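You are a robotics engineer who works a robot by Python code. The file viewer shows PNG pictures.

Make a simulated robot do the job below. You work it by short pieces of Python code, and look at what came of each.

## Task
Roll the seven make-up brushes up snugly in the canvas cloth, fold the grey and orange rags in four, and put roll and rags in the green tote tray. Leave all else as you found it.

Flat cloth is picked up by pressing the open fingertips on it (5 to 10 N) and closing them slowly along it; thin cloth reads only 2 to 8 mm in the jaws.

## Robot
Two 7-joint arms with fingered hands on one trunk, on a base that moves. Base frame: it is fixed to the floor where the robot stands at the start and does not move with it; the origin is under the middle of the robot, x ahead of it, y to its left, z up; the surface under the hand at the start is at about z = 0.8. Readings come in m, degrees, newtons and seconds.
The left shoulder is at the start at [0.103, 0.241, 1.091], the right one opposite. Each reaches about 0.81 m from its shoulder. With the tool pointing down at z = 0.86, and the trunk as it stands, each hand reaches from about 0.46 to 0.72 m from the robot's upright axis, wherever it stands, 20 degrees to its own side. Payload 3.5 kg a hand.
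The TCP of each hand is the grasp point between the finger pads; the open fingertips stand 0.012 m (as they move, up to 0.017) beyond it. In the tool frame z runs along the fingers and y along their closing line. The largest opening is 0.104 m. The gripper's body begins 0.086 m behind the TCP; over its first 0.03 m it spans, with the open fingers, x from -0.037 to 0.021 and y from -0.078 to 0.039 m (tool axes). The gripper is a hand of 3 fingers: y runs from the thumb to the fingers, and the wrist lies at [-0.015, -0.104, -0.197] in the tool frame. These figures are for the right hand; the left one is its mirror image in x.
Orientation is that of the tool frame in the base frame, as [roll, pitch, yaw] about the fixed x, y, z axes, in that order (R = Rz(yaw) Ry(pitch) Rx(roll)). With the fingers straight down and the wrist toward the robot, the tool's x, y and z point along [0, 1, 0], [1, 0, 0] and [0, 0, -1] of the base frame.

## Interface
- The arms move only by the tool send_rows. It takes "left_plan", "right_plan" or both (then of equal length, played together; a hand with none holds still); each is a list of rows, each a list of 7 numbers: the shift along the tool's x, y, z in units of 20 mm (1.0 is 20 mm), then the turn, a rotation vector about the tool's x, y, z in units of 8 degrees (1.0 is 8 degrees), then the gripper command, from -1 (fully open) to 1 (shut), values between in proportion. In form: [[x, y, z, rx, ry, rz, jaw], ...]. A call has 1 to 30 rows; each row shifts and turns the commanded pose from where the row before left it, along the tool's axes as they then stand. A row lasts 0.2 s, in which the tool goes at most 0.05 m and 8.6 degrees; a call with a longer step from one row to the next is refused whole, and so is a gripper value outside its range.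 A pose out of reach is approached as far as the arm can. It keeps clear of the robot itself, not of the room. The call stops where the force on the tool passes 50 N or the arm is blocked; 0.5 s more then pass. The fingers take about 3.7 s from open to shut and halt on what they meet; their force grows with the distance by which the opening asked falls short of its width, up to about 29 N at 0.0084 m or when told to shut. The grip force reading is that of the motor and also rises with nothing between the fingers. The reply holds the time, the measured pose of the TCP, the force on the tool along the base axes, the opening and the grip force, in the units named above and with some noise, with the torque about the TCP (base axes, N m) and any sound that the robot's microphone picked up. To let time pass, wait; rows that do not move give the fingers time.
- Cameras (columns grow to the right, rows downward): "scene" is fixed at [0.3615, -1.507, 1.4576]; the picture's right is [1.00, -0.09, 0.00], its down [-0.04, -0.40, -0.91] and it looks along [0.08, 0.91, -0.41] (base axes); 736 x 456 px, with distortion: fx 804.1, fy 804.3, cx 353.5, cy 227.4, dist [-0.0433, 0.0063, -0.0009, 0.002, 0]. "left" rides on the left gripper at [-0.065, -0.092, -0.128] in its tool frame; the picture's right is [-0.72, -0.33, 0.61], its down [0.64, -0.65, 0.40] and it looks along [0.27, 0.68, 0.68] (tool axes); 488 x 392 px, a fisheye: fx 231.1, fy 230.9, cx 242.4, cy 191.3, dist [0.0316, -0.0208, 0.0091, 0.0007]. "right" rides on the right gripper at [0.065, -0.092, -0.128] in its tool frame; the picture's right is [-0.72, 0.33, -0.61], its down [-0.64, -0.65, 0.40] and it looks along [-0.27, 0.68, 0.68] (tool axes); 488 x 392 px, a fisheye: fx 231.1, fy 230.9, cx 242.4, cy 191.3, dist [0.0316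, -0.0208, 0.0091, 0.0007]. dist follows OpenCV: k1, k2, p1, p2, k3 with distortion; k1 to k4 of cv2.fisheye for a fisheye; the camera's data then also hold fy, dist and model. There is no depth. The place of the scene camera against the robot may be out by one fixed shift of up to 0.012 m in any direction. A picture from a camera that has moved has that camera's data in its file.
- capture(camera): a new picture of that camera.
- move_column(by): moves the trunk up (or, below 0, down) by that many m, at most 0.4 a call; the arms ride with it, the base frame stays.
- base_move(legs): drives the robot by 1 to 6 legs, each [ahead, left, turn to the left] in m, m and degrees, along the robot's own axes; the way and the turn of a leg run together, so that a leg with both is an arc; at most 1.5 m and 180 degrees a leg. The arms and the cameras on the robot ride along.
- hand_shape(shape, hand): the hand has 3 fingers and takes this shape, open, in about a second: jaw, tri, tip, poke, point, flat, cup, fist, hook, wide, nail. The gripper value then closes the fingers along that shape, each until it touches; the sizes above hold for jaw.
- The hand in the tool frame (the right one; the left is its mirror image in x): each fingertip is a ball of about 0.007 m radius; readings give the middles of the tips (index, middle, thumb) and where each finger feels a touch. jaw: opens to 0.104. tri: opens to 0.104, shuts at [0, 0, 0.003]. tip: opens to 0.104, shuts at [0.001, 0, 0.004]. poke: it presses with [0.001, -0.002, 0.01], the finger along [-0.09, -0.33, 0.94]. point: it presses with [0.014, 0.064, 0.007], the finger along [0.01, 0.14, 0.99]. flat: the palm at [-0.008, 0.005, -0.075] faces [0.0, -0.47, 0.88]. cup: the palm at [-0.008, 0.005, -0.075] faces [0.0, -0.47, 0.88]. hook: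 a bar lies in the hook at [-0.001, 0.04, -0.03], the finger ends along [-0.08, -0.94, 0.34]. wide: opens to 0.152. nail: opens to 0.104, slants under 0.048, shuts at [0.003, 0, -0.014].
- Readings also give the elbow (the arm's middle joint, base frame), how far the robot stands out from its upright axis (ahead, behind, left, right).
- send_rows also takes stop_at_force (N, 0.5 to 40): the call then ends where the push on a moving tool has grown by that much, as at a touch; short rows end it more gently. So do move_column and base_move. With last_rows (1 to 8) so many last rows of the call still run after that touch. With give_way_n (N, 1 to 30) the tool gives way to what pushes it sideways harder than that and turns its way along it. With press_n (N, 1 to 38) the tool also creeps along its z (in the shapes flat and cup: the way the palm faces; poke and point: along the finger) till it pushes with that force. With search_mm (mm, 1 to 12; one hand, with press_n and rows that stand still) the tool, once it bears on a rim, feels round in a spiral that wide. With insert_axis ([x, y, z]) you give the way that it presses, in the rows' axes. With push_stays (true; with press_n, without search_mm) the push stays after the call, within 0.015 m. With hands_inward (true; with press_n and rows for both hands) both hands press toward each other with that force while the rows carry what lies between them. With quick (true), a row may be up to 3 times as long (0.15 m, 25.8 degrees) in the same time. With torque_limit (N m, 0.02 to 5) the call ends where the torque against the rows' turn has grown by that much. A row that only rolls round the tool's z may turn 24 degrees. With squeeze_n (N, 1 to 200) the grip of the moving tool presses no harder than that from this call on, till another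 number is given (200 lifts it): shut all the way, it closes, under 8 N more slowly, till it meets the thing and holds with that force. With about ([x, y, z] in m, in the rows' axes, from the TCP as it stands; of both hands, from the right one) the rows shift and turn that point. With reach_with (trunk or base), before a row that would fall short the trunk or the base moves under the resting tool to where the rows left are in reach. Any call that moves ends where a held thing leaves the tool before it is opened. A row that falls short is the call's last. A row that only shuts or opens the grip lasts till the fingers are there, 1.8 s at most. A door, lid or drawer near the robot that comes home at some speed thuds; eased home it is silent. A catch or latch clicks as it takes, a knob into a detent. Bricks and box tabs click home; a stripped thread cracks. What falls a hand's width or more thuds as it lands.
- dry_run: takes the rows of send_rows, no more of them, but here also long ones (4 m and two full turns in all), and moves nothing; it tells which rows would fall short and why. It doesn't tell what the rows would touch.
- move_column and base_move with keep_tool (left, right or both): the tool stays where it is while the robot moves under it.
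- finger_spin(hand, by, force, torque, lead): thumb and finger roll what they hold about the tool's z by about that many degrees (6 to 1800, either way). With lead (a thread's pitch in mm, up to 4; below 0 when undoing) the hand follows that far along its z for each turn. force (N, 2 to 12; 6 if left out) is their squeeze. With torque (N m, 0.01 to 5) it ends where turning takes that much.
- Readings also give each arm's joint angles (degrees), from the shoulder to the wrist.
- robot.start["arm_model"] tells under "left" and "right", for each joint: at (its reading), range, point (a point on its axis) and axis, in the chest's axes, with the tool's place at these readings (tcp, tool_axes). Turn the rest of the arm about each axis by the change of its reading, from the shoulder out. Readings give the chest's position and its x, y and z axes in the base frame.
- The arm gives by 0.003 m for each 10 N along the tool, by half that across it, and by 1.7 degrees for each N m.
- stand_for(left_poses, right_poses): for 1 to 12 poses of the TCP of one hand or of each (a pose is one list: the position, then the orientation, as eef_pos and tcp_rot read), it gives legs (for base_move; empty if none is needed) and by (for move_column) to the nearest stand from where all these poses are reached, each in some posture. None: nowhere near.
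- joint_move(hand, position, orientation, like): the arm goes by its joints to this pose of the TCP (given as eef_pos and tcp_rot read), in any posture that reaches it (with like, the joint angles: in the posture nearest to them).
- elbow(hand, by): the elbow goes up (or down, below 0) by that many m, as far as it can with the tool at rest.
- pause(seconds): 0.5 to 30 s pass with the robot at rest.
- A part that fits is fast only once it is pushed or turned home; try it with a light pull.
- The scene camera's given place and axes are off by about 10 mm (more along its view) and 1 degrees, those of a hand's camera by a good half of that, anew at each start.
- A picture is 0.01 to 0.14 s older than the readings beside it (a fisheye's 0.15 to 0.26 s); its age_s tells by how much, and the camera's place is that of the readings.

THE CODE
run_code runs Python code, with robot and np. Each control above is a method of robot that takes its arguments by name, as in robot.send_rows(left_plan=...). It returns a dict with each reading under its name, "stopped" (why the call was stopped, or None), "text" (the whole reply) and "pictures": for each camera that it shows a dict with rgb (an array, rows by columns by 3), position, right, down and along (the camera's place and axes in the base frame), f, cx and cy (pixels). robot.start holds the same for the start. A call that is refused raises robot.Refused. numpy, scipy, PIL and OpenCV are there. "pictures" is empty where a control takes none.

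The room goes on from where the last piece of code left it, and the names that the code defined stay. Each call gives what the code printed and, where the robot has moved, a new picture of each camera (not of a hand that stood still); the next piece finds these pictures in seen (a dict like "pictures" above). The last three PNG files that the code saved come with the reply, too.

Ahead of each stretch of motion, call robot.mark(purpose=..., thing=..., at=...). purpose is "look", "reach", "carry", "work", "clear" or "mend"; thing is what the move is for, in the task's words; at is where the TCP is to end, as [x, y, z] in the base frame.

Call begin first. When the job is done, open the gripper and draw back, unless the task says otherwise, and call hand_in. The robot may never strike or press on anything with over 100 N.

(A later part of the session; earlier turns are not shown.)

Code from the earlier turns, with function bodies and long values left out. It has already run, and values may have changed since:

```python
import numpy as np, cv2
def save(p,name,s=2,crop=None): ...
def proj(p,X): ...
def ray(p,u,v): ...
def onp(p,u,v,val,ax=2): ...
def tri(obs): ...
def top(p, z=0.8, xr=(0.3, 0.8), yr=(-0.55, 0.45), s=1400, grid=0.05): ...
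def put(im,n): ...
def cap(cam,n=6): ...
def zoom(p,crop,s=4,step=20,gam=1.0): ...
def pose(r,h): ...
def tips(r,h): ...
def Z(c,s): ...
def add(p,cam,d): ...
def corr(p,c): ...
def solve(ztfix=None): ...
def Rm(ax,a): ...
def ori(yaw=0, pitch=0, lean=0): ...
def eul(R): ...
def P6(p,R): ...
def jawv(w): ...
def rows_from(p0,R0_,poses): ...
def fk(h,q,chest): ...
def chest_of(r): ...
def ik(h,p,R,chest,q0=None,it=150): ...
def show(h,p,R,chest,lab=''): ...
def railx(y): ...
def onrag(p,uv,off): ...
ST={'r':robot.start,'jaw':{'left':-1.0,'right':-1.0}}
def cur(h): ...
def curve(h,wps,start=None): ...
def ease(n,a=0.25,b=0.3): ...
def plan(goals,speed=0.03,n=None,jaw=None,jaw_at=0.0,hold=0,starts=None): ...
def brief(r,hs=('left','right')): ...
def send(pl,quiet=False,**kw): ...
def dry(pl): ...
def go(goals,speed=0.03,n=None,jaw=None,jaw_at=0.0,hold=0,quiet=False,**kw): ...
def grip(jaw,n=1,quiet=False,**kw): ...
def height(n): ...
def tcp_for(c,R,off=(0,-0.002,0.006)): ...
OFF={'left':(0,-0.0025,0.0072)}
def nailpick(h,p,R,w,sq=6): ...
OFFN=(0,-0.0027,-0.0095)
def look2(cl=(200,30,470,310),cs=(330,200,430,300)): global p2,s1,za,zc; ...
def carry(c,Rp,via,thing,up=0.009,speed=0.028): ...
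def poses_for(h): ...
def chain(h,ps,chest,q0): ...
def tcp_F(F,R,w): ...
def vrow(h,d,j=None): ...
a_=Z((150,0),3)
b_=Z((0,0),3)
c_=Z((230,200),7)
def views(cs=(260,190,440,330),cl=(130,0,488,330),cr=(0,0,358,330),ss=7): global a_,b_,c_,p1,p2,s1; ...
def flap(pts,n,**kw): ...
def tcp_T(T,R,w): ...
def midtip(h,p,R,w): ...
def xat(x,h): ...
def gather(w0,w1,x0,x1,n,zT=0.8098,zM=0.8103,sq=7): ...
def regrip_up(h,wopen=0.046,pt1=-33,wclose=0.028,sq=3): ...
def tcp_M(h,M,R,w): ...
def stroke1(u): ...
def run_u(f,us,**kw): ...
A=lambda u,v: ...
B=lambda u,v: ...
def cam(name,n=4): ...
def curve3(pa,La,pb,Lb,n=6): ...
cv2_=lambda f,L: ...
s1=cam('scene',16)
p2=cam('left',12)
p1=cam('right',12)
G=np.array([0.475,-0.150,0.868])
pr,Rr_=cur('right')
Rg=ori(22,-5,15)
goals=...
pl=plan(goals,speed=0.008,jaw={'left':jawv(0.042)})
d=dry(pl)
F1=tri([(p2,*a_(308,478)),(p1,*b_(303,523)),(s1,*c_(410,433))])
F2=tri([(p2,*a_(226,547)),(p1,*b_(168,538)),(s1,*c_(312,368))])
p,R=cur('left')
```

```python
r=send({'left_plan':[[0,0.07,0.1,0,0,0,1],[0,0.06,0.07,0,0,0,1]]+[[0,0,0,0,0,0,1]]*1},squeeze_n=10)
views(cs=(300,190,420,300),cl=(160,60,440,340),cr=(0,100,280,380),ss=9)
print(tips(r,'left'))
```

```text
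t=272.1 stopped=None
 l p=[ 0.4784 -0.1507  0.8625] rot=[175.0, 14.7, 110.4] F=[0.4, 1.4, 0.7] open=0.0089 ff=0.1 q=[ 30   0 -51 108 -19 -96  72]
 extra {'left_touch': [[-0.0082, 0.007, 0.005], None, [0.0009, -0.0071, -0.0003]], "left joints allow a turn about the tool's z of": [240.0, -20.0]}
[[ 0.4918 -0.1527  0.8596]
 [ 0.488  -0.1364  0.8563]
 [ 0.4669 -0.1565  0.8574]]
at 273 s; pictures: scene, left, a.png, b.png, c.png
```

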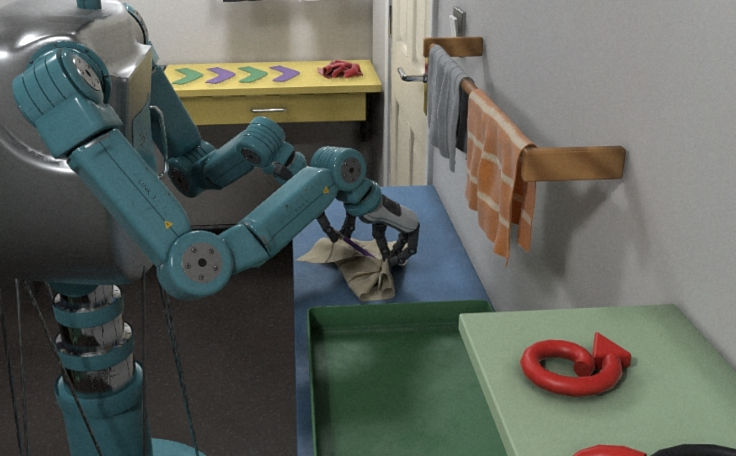

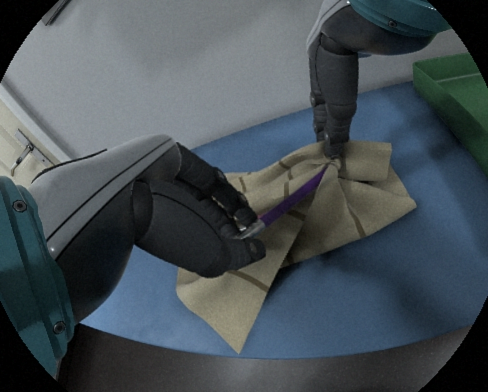

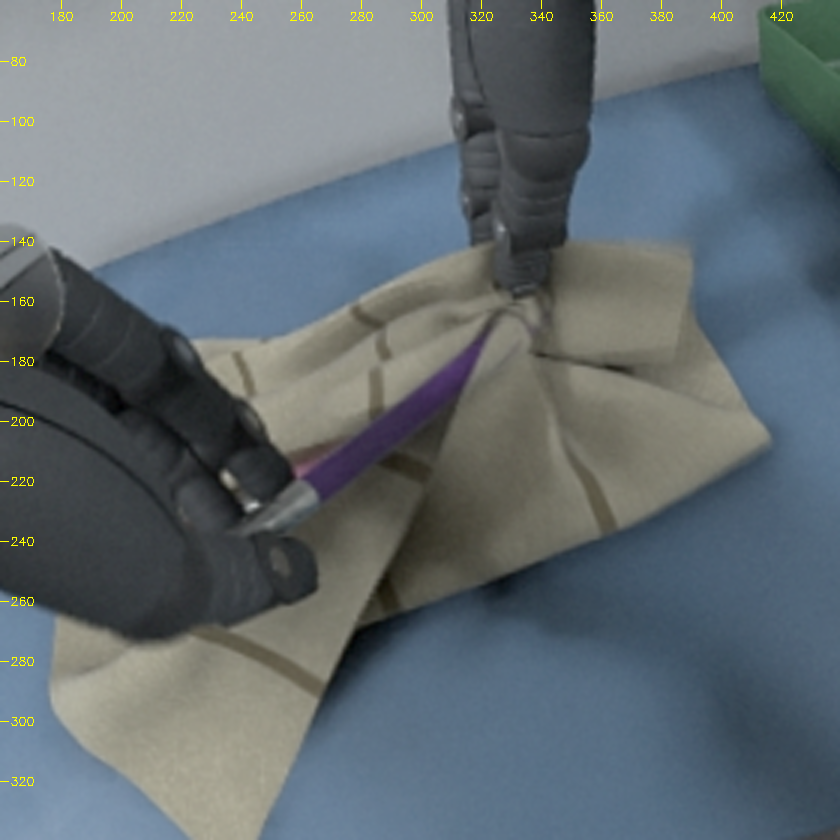

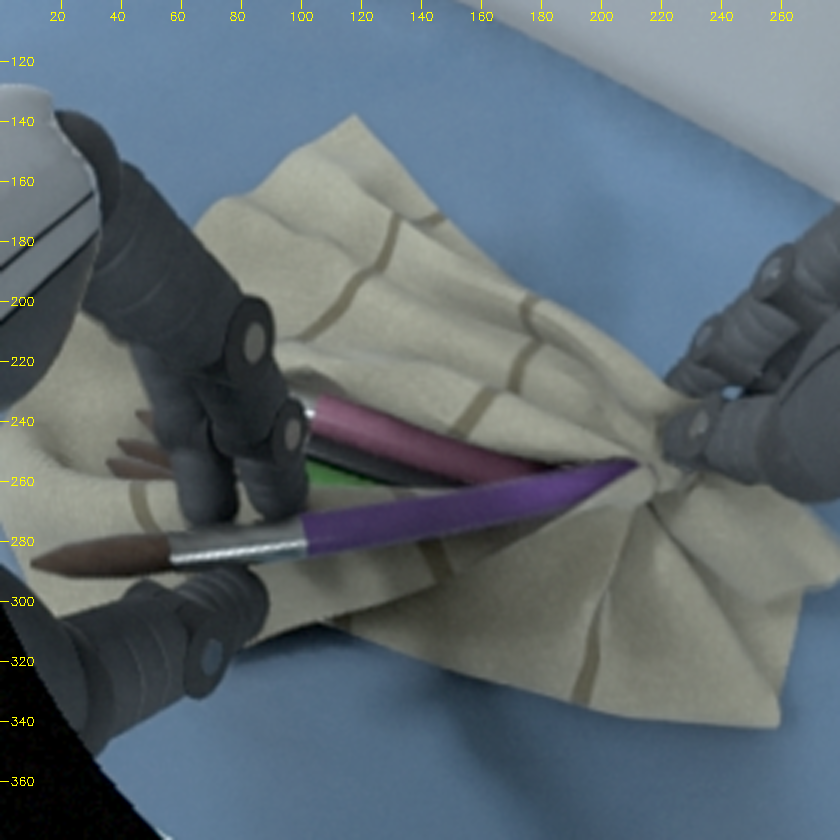

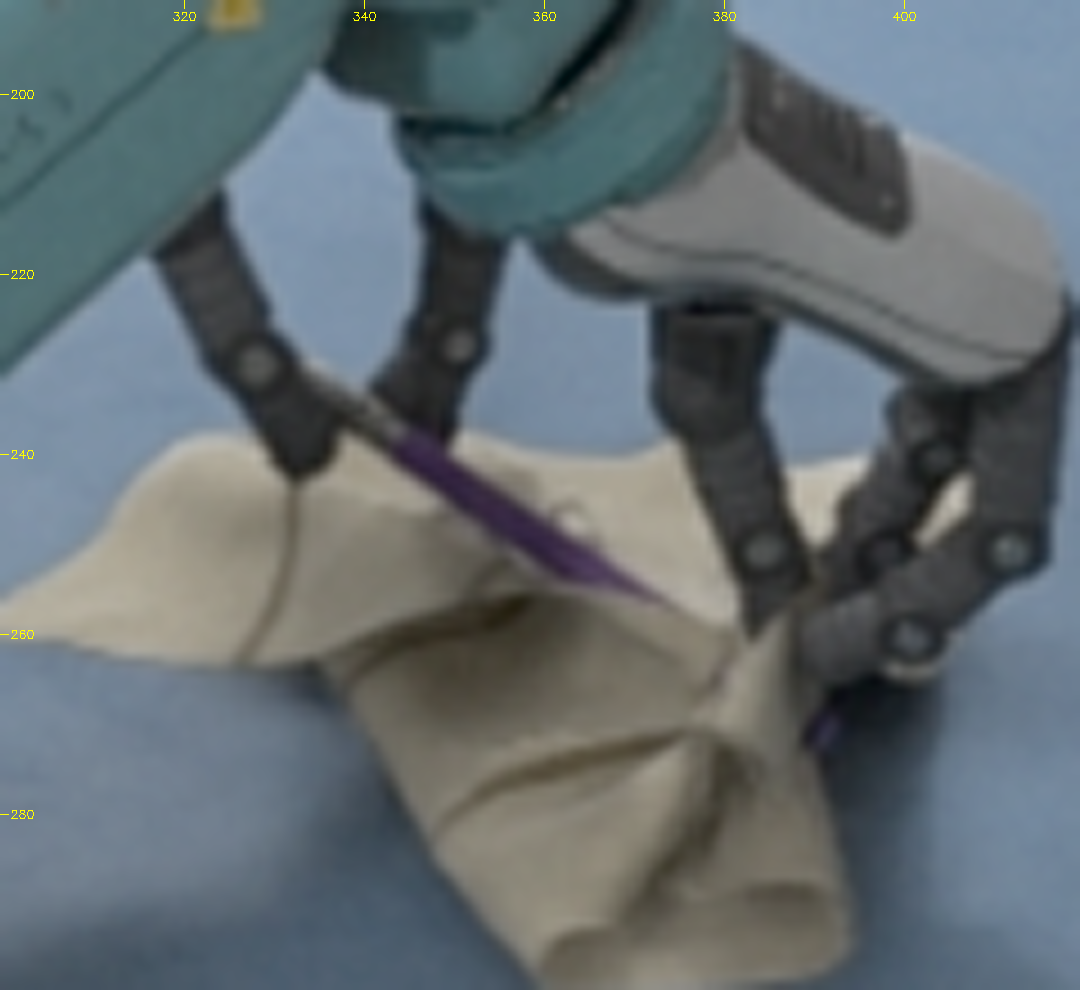

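```python
r=send({'left_plan':[[0,0,0,0,0,0,1]]*3},squeeze_n=10)
views(cs=(300,190,420,300),cl=(160,60,440,340),cr=(0,100,280,380),ss=9)
print(tips(r,'left'))
```

```text
t=276.5 stopped=None
 l p=[ 0.4784 -0.1505  0.8625] rot=[175.0, 14.7, 110.3] F=[0.5, 1.5, 0.8] open=0.0000 ff=4.2 q=[ 30   0 -51 108 -19 -96  72]
 extra {'left_mean force': [0.68, 1.41, 0.79], 'right_mean force': [0.98, 0.55, 0.54], "left joints allow a turn about the tool's z of": [240.0, -20.0]}
[[ 0.4871 -0.1544  0.8613]
 [ 0.4771 -0.1409  0.8571]
 [ 0.4748 -0.1524  0.8601]]
at 277 s; pictures: scene, left, a.png, b.png, c.png
```

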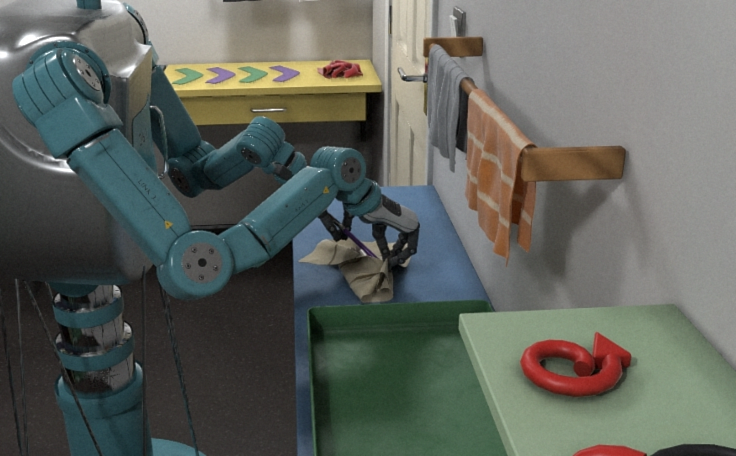

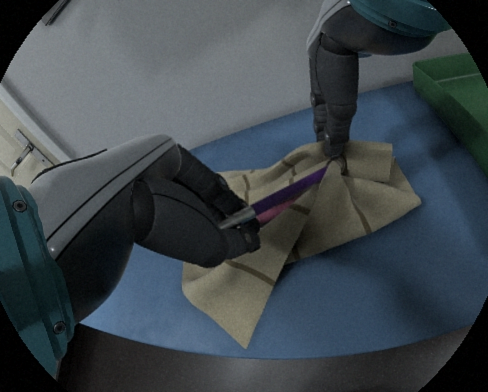

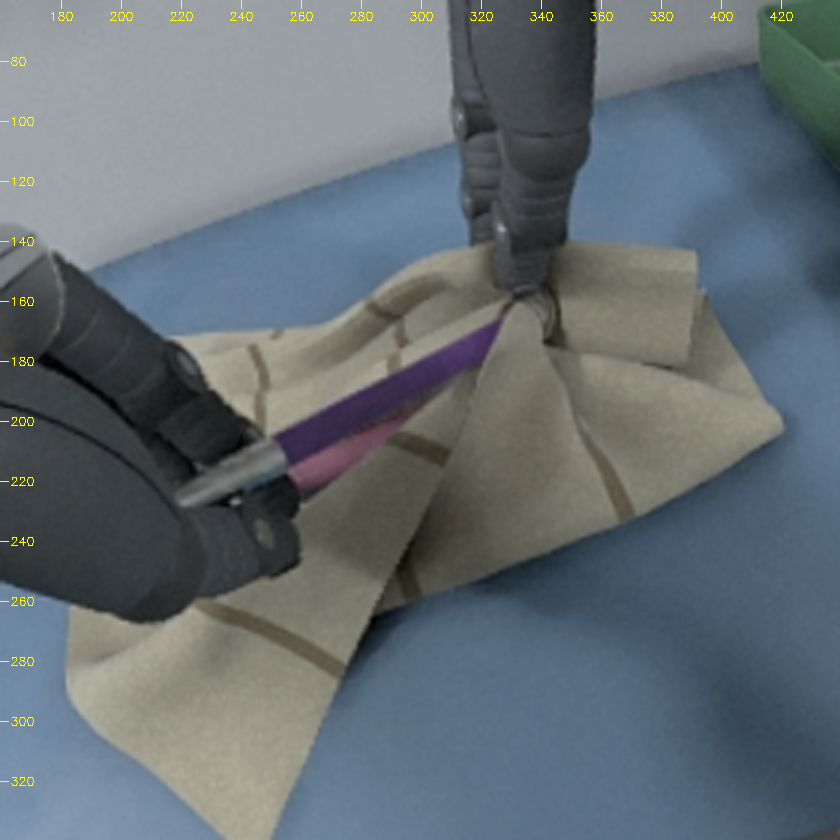

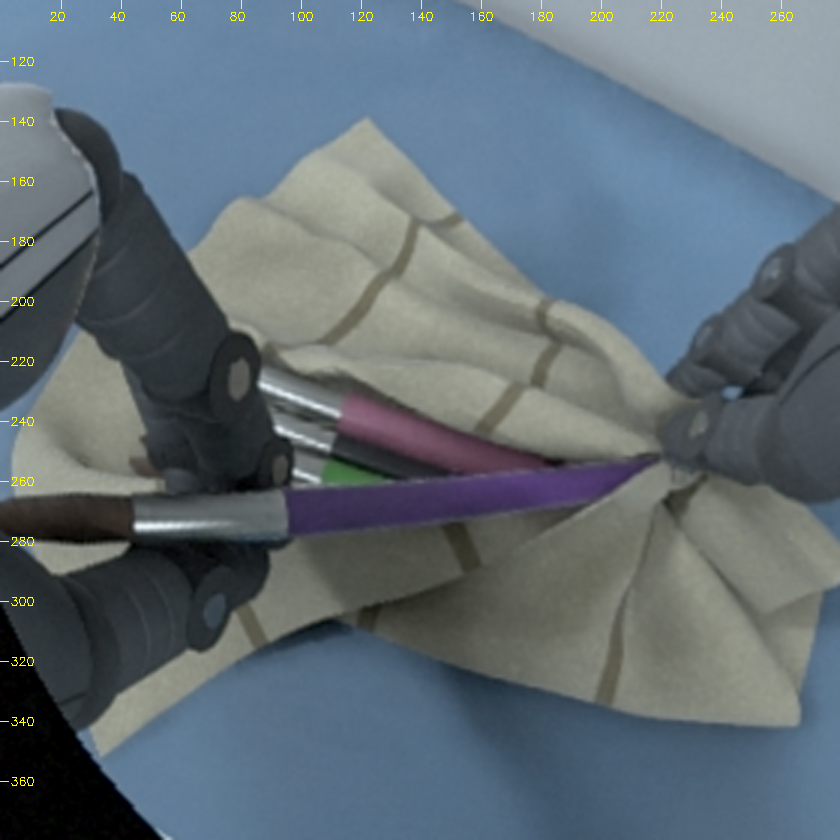

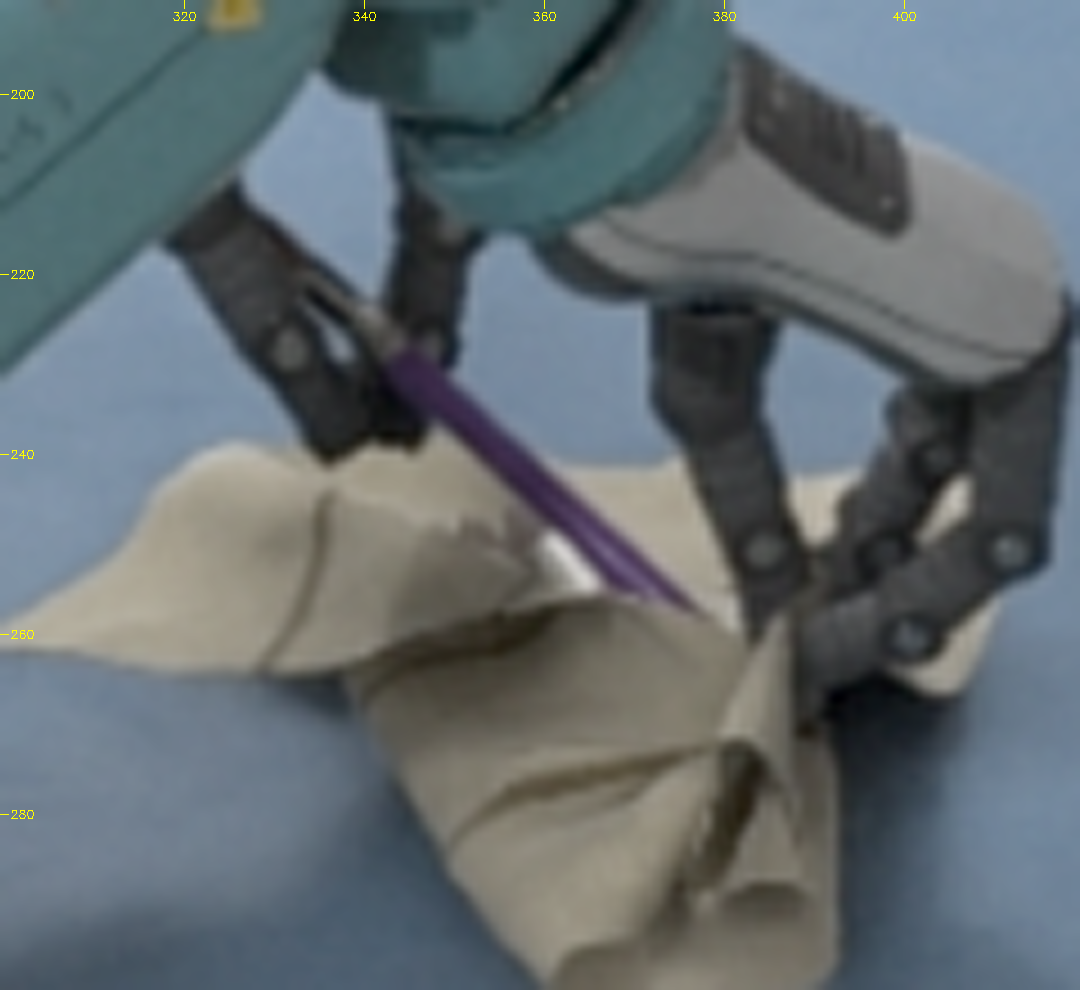

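```python
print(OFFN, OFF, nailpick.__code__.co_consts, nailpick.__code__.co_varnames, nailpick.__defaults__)
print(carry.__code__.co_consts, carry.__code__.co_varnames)
robot.mark(purpose='mend',thing='purple brush, pinch it by the handle',at=[0.49,-0.16,0.85])
r=robot.hand_shape(shape='nail',hand='left'); ST['r']={**ST['r'],**r}; ST['jaw']['left']=-1
print(r['text'][:600])
views(cs=(300,190,420,300),cl=(160,60,440,340),cr=(0,100,280,380),ss=9)
```

```text
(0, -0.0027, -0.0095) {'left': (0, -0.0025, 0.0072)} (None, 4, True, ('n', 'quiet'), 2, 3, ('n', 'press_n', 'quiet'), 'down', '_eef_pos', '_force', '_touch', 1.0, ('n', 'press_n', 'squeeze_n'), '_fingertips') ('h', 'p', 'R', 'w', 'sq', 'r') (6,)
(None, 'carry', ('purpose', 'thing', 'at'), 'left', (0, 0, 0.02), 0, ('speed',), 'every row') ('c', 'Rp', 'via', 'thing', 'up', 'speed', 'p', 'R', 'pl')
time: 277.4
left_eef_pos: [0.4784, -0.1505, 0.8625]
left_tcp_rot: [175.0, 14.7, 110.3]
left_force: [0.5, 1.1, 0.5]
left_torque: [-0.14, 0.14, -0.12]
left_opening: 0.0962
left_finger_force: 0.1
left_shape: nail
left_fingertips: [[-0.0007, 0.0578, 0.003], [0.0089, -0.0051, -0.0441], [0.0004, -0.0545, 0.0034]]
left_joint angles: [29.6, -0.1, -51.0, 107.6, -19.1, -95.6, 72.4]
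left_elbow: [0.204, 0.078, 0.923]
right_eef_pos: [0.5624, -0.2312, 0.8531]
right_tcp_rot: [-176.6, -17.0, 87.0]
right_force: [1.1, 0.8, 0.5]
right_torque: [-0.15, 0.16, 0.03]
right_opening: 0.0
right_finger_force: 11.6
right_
at 278 s; pictures: scene, left, a.png, b.png, c.png
```

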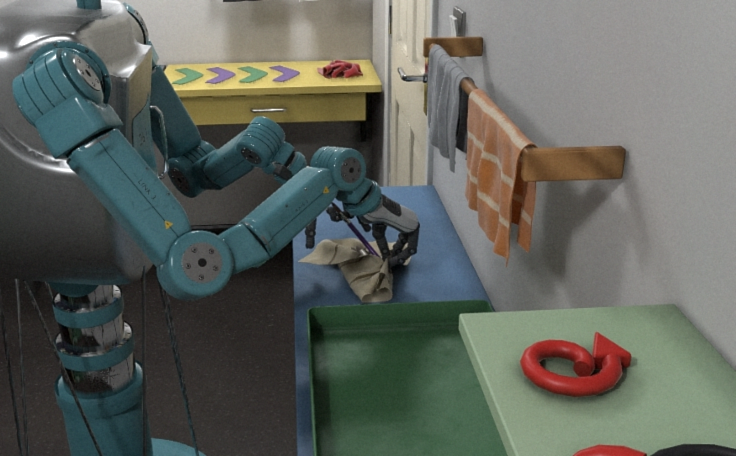

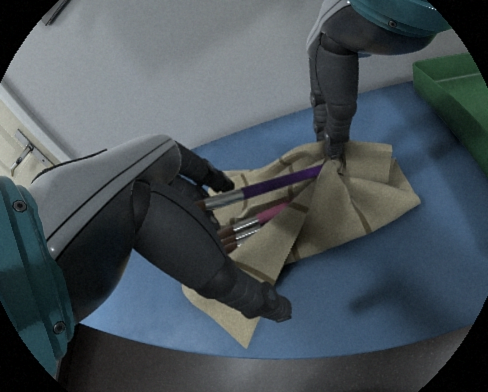

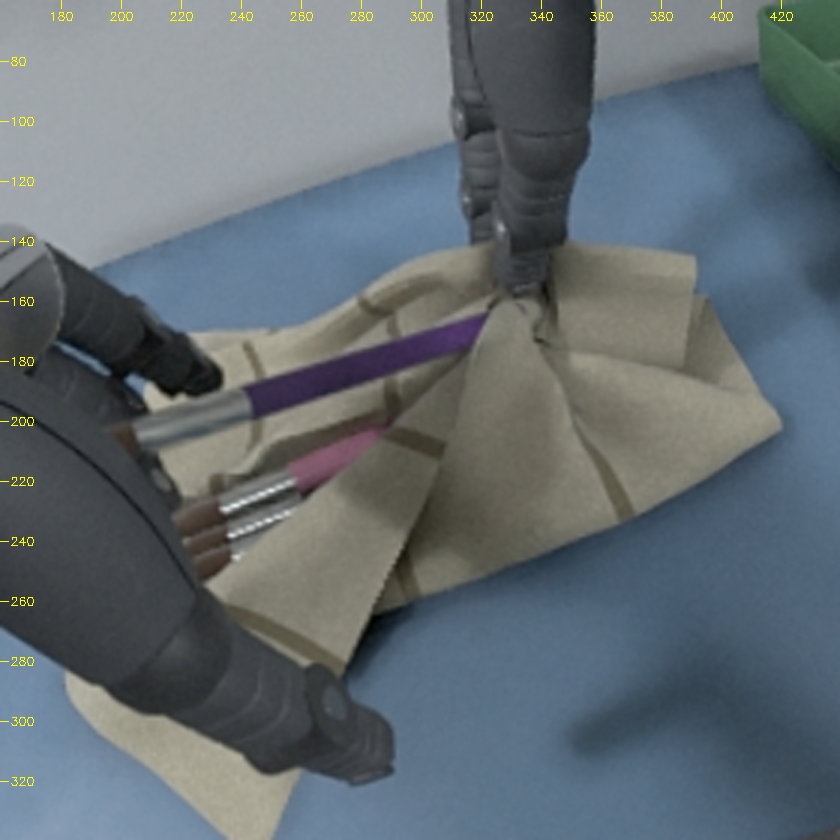

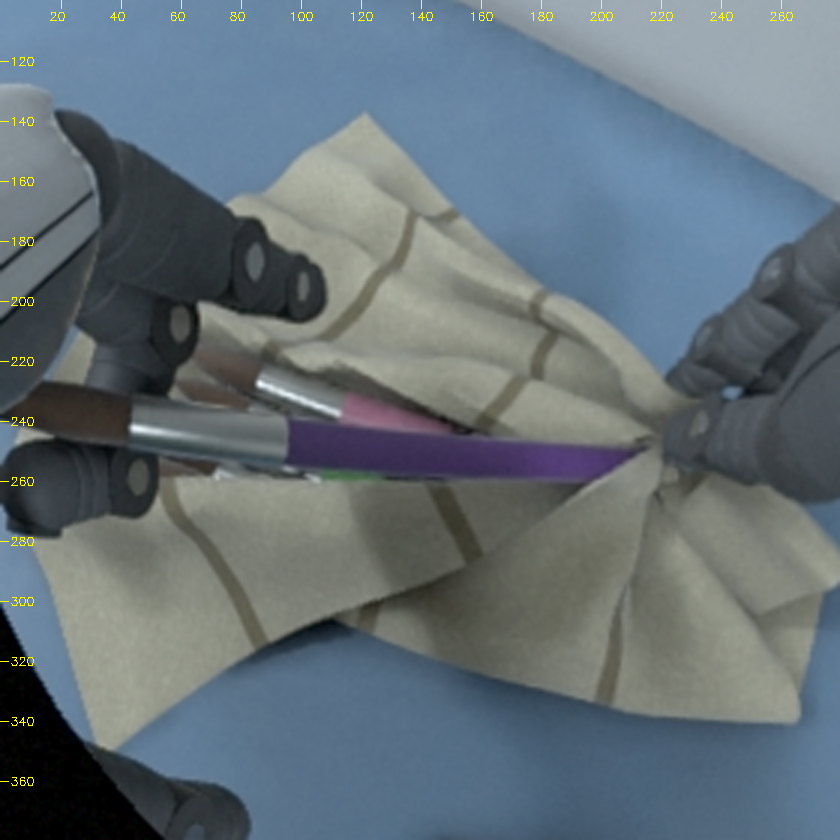

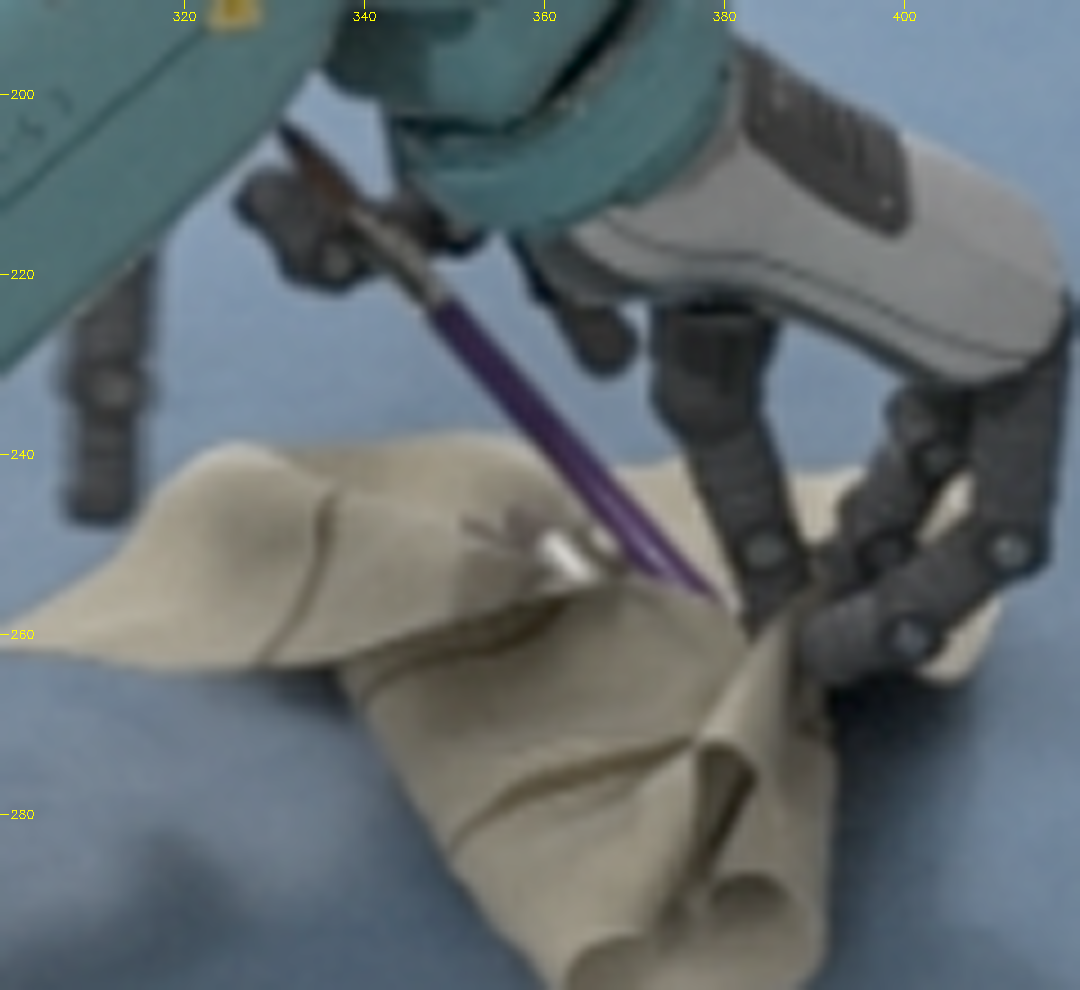

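```python
views(cs=(300,190,420,300),cl=(160,60,440,340),cr=(0,100,280,380),ss=9)
F1=tri([(p2,*a_(248,403)),(p1,*b_(289,442)),(s1,*c_(438,305))]); F2=tri([(p2,*a_(136,436)),(p1,*b_(131,421)),(s1,*c_(357,208))])
print(F1,F2)
ax=F2[0]-F1[0]; ax/=np.linalg.norm(ax); print(ax, F1[0]-0.085*ax, F1[0]-0.11*ax)
p,R=cur('left')
print(R.T@(F1[0]-p),R.T@(F2[0]-p), tips(ST['r'],'left'))
```

```text
(array([ 0.4968, -0.1584,  0.8872]), [array([-0.2,  0.4]), array([-0.5,  1.5]), array([ 0.6, -0.2])]) (array([ 0.4821, -0.1391,  0.9014]), [array([-0.9,  1.1]), array([1. , 1.5]), array([ 0.5, -0.3])])
[-0.5215  0.6872  0.5058] [ 0.5412 -0.2169  0.8442] [ 0.5542 -0.234   0.8315]
[-0.0196  0.0162 -0.019 ] [-0.0008  0.0109 -0.0392] [[ 0.5327 -0.1306  0.8647]
 [ 0.4632 -0.1352  0.9023]
 [ 0.4283 -0.1708  0.8545]]
at 282 s; pictures: a.png, b.png, c.png
```

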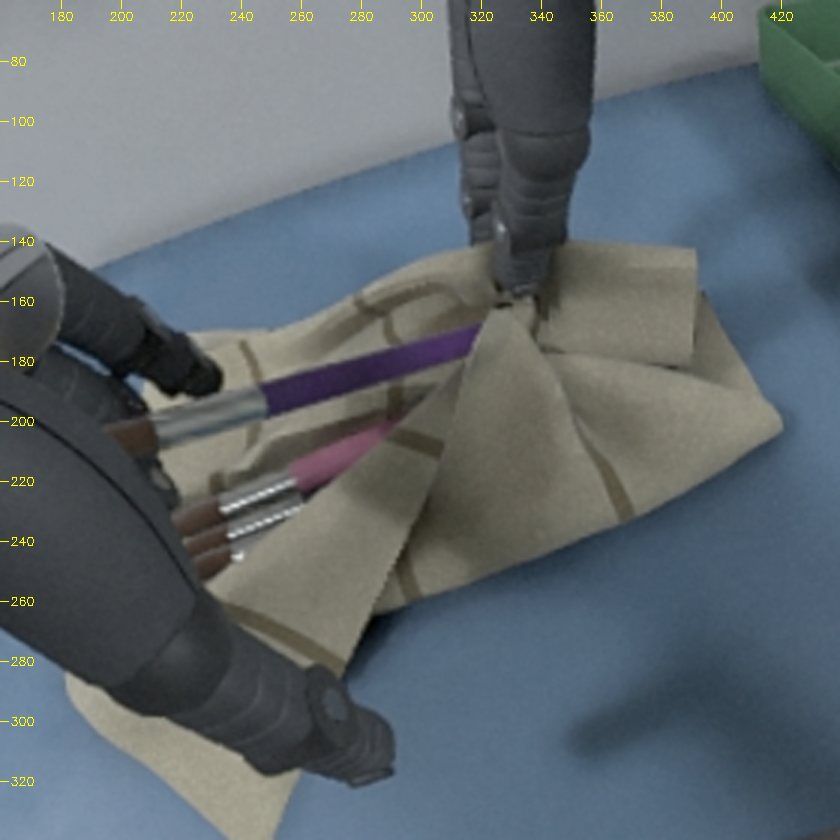

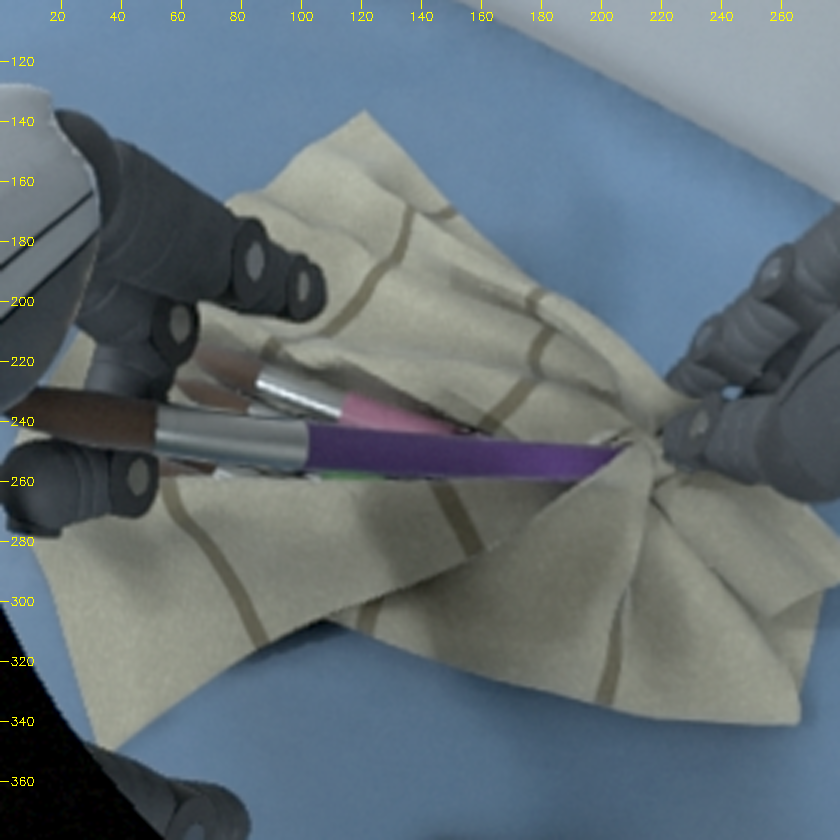

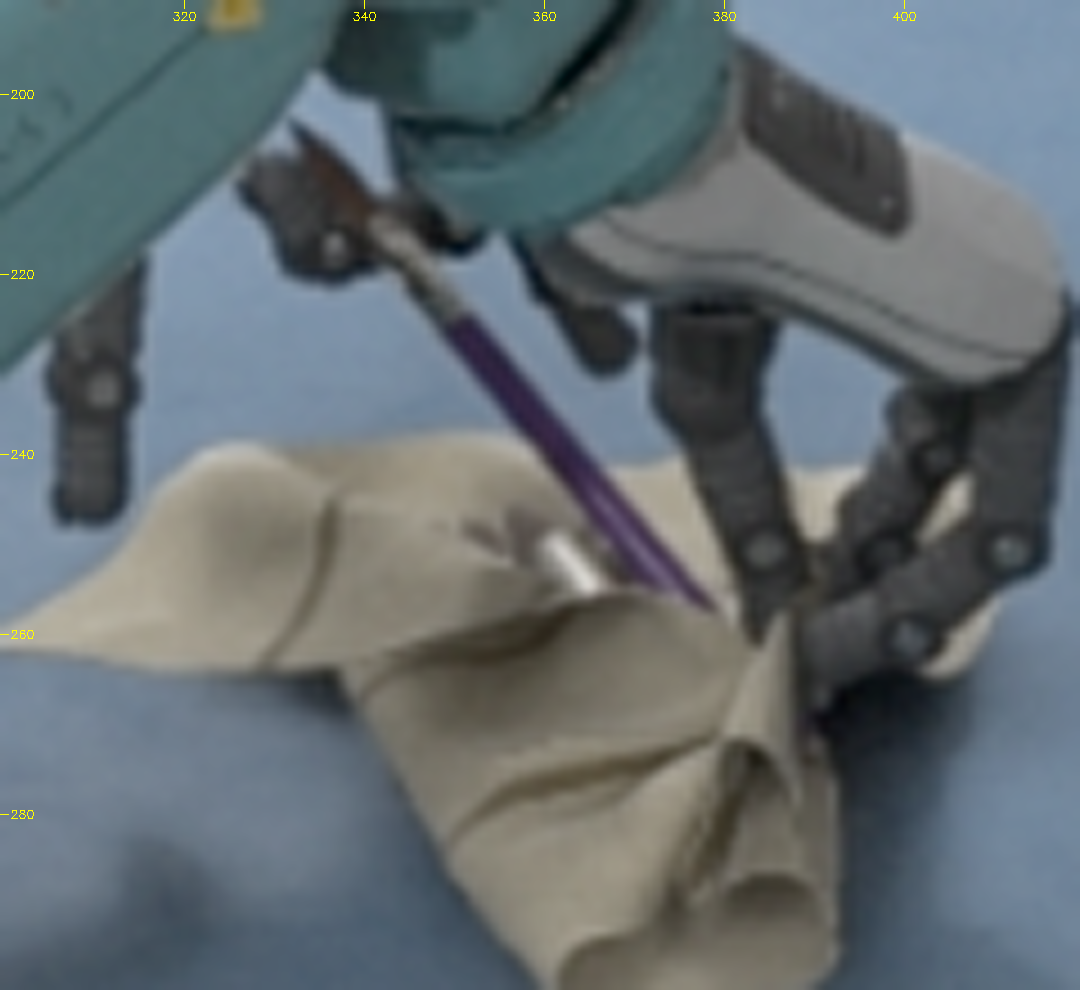

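```python
p,R=cur('left')
goals={'left':[(p+np.array([-0.008,0.018,-0.022]),R),(p+np.array([-0.016,0.046,-0.024]),R),(p+np.array([-0.016,0.052,0.0]),R),(p+np.array([-0.010,0.035,0.022]),R)]}
pl=plan(goals,speed=0.013,jaw={'left':jawv(0.04)}); d=dry(pl)
if 'every row' in d:
    r=send(pl)
    views(cs=(300,190,420,300),cl=(160,60,440,340),cr=(0,100,280,380),ss=9)
    print(r['left_fingertips'])
```

```text
12 rows: every row is in reach
left fingertips at the last pose, as now bent (base frame): [[0.522, -0.096, 0.887], [0.455, -0.099, 0.927], [0.414, -0.137, 0.879]]
t=287.1 stopped=None
 l p=[ 0.4688 -0.1154  0.8848] rot=[175.0, 14.7, 110.3] F=[0.3, 1.3, 0.0] open=0.0407 ff=0.0 q=[  29    4  -48  117  -16 -100   69]
 extra {"left joints allow a turn about the tool's z of": [270.0, -30.0]}
[[-0.0008, 0.0274, -0.0139], [0.0087, -0.0039, -0.0461], [-0.0011, -0.0284, -0.0144]]
at 287 s; pictures: scene, left, a.png, b.png, c.png
```

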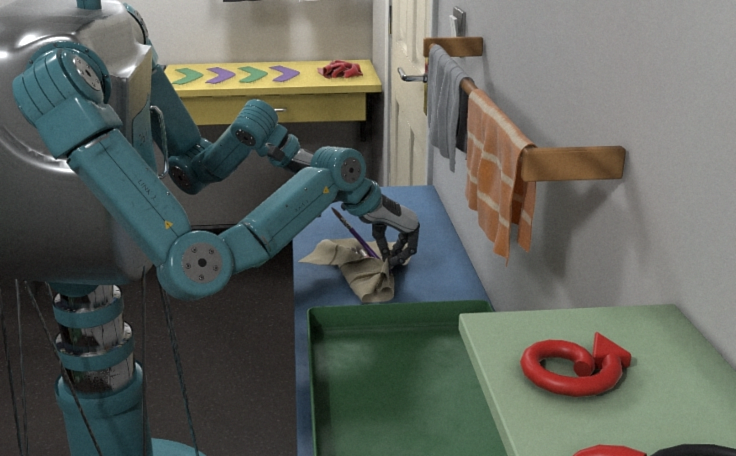

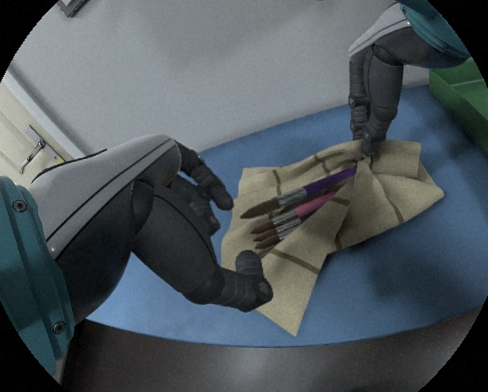

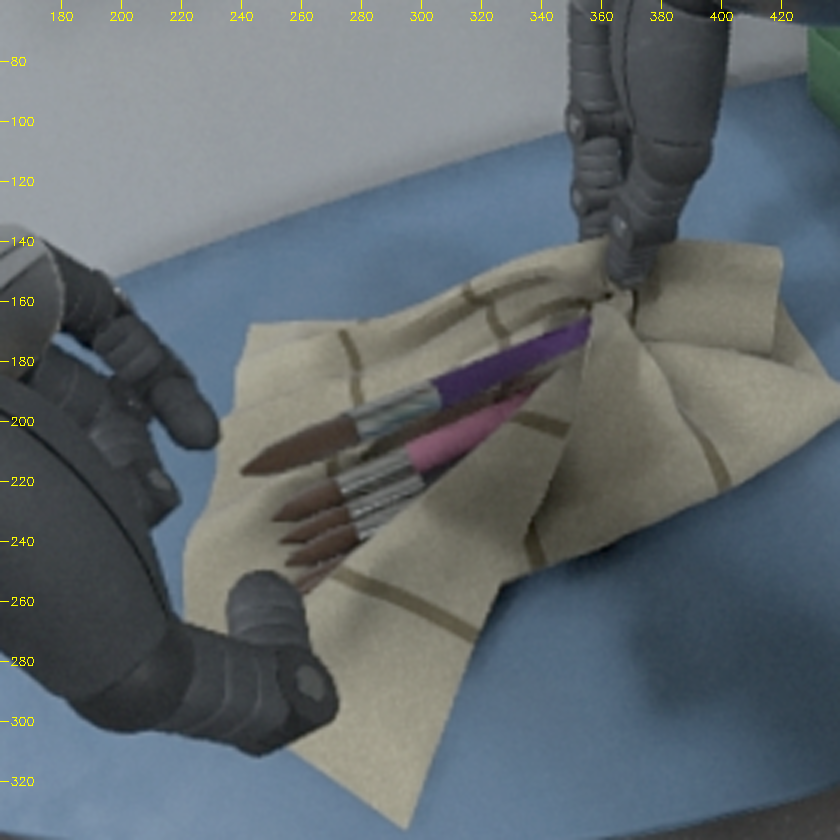

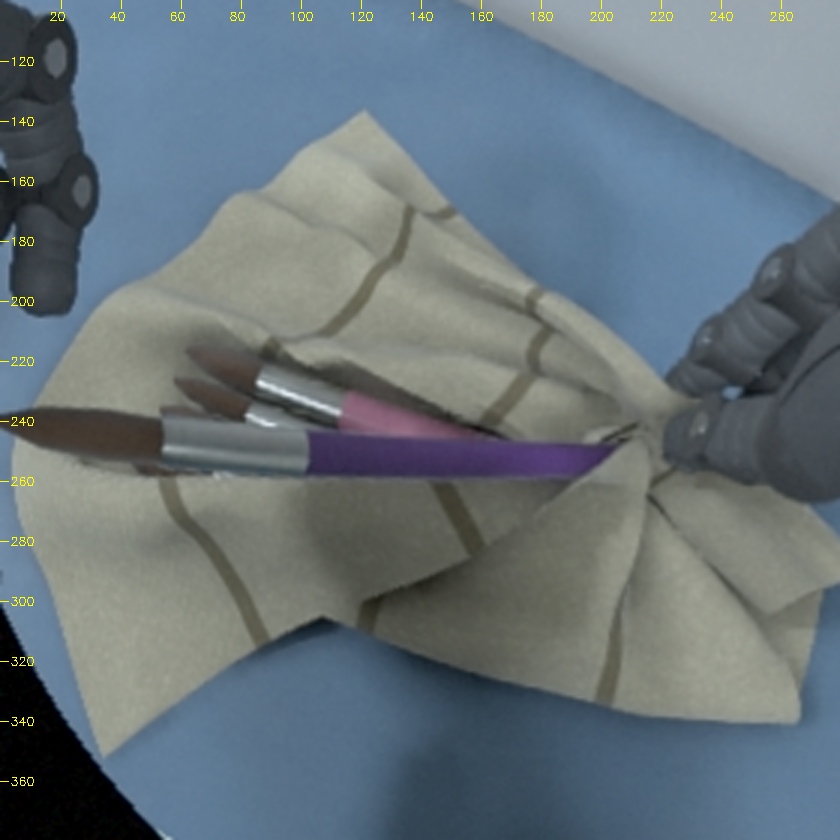

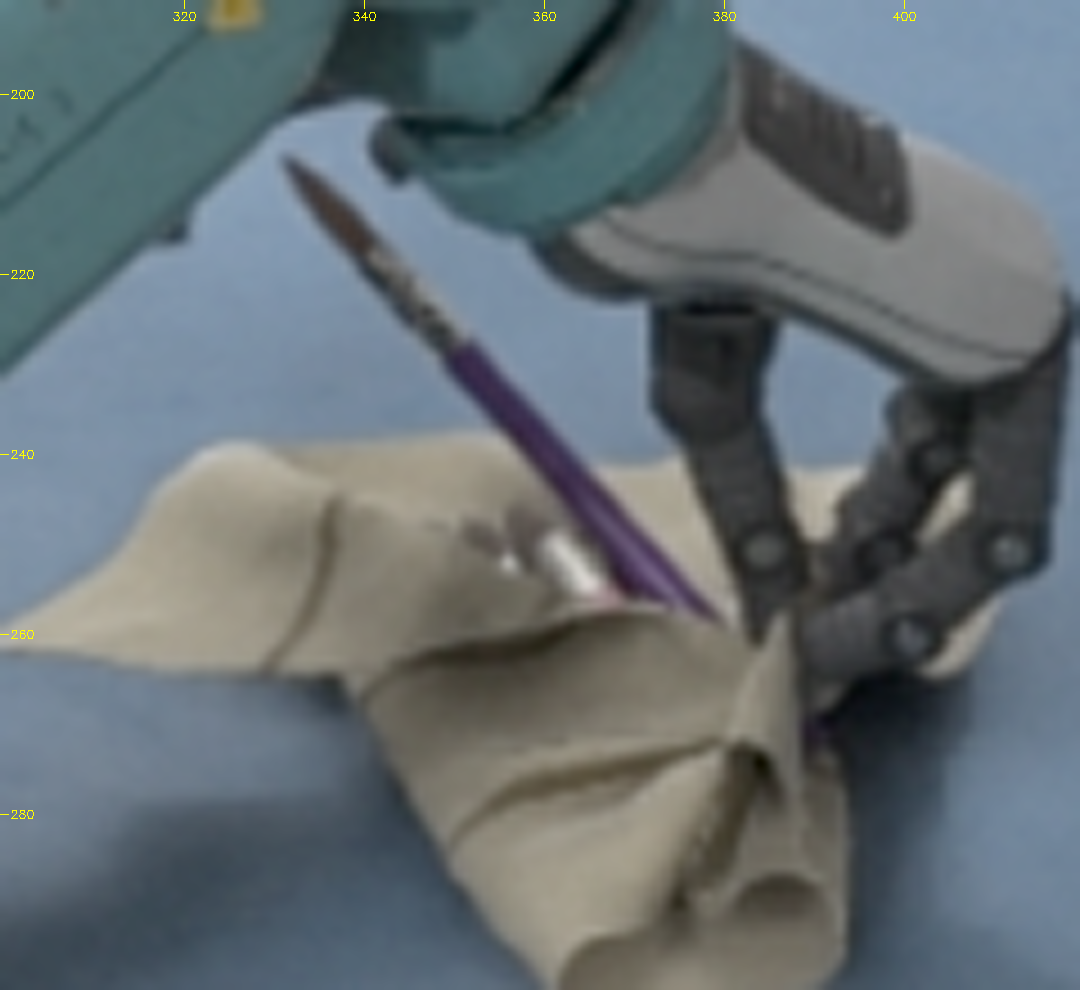

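```python
F1=tri([(p2,*a_(436,393)),(p1,*b_(308,454)),(s1,*c_(459,354))]); F2=tri([(p2,*a_(353,427)),(p1,*b_(163,440)),(s1,*c_(372,252))])
print(F1,F2)
ax=F2[0]-F1[0]; ax/=np.linalg.norm(ax); print(ax)
Gp=F1[0]+0.008*ax
Rg=ori(22,-5,12)
pg=Gp-Rg@np.array([-0.001,-0.0015,-0.012])
print(pg,Rg.T@ax,[np.round(Rg.T@(Gp+s_*ax-pg),3) for s_ in (0.02,0.035,0.053)])
p,R=cur('left')
goals={'left':[(p+np.array([0.004,-0.006,0.012]),R),(pg+np.array([-0.004,0.008,0.018]),Rg),(pg,Rg)]}
pl=plan(goals,speed=0.01,jaw={'left':jawv(0.028)}); d=dry(pl)
if 'every row' in d:
    r=send(pl)
    views(cs=(300,190,420,300),cl=(160,60,440,340),cr=(0,100,280,380),ss=9)
    print(r['left_fingertips'])
```

```text
(array([ 0.5002, -0.1612,  0.8787]), [array([-0.6,  2.6]), array([3. , 0.2]), array([ 0.3, -0.9])]) (array([ 0.4843, -0.1426,  0.8939]), [array([-0.8,  1.9]), array([2.7, 0.9]), array([ 0.2, -0.7])])
[-0.5506  0.6445  0.5305]
[ 0.4987 -0.1565  0.8711] [ 0.6716 -0.2218 -0.707 ] [array([ 0.012, -0.006, -0.026]), array([ 0.023, -0.009, -0.037]), array([ 0.035, -0.013, -0.049])]
10 rows: every row is in reach
left fingertips at the last pose, as now bent (base frame): [[0.522, -0.145, 0.887], [0.484, -0.142, 0.914], [0.471, -0.165, 0.883]]
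t=289.5 stopped=None
 l p=[ 0.4986 -0.1562  0.8711] rot=[174.9, 12.1, 111.1] F=[0.3, 1.1, 0.4] open=0.0281 ff=0.1 q=[ 36  -1 -53 102 -16 -98  74]
 extra {"left joints allow a turn about the tool's z of": [250.0, -20.0]}
[[-0.0026, 0.022, -0.0128], [0.0087, -0.0039, -0.0461], [-0.0021, -0.0218, -0.0147]]
at 290 s; pictures: scene, left, a.png, b.png, c.png
```

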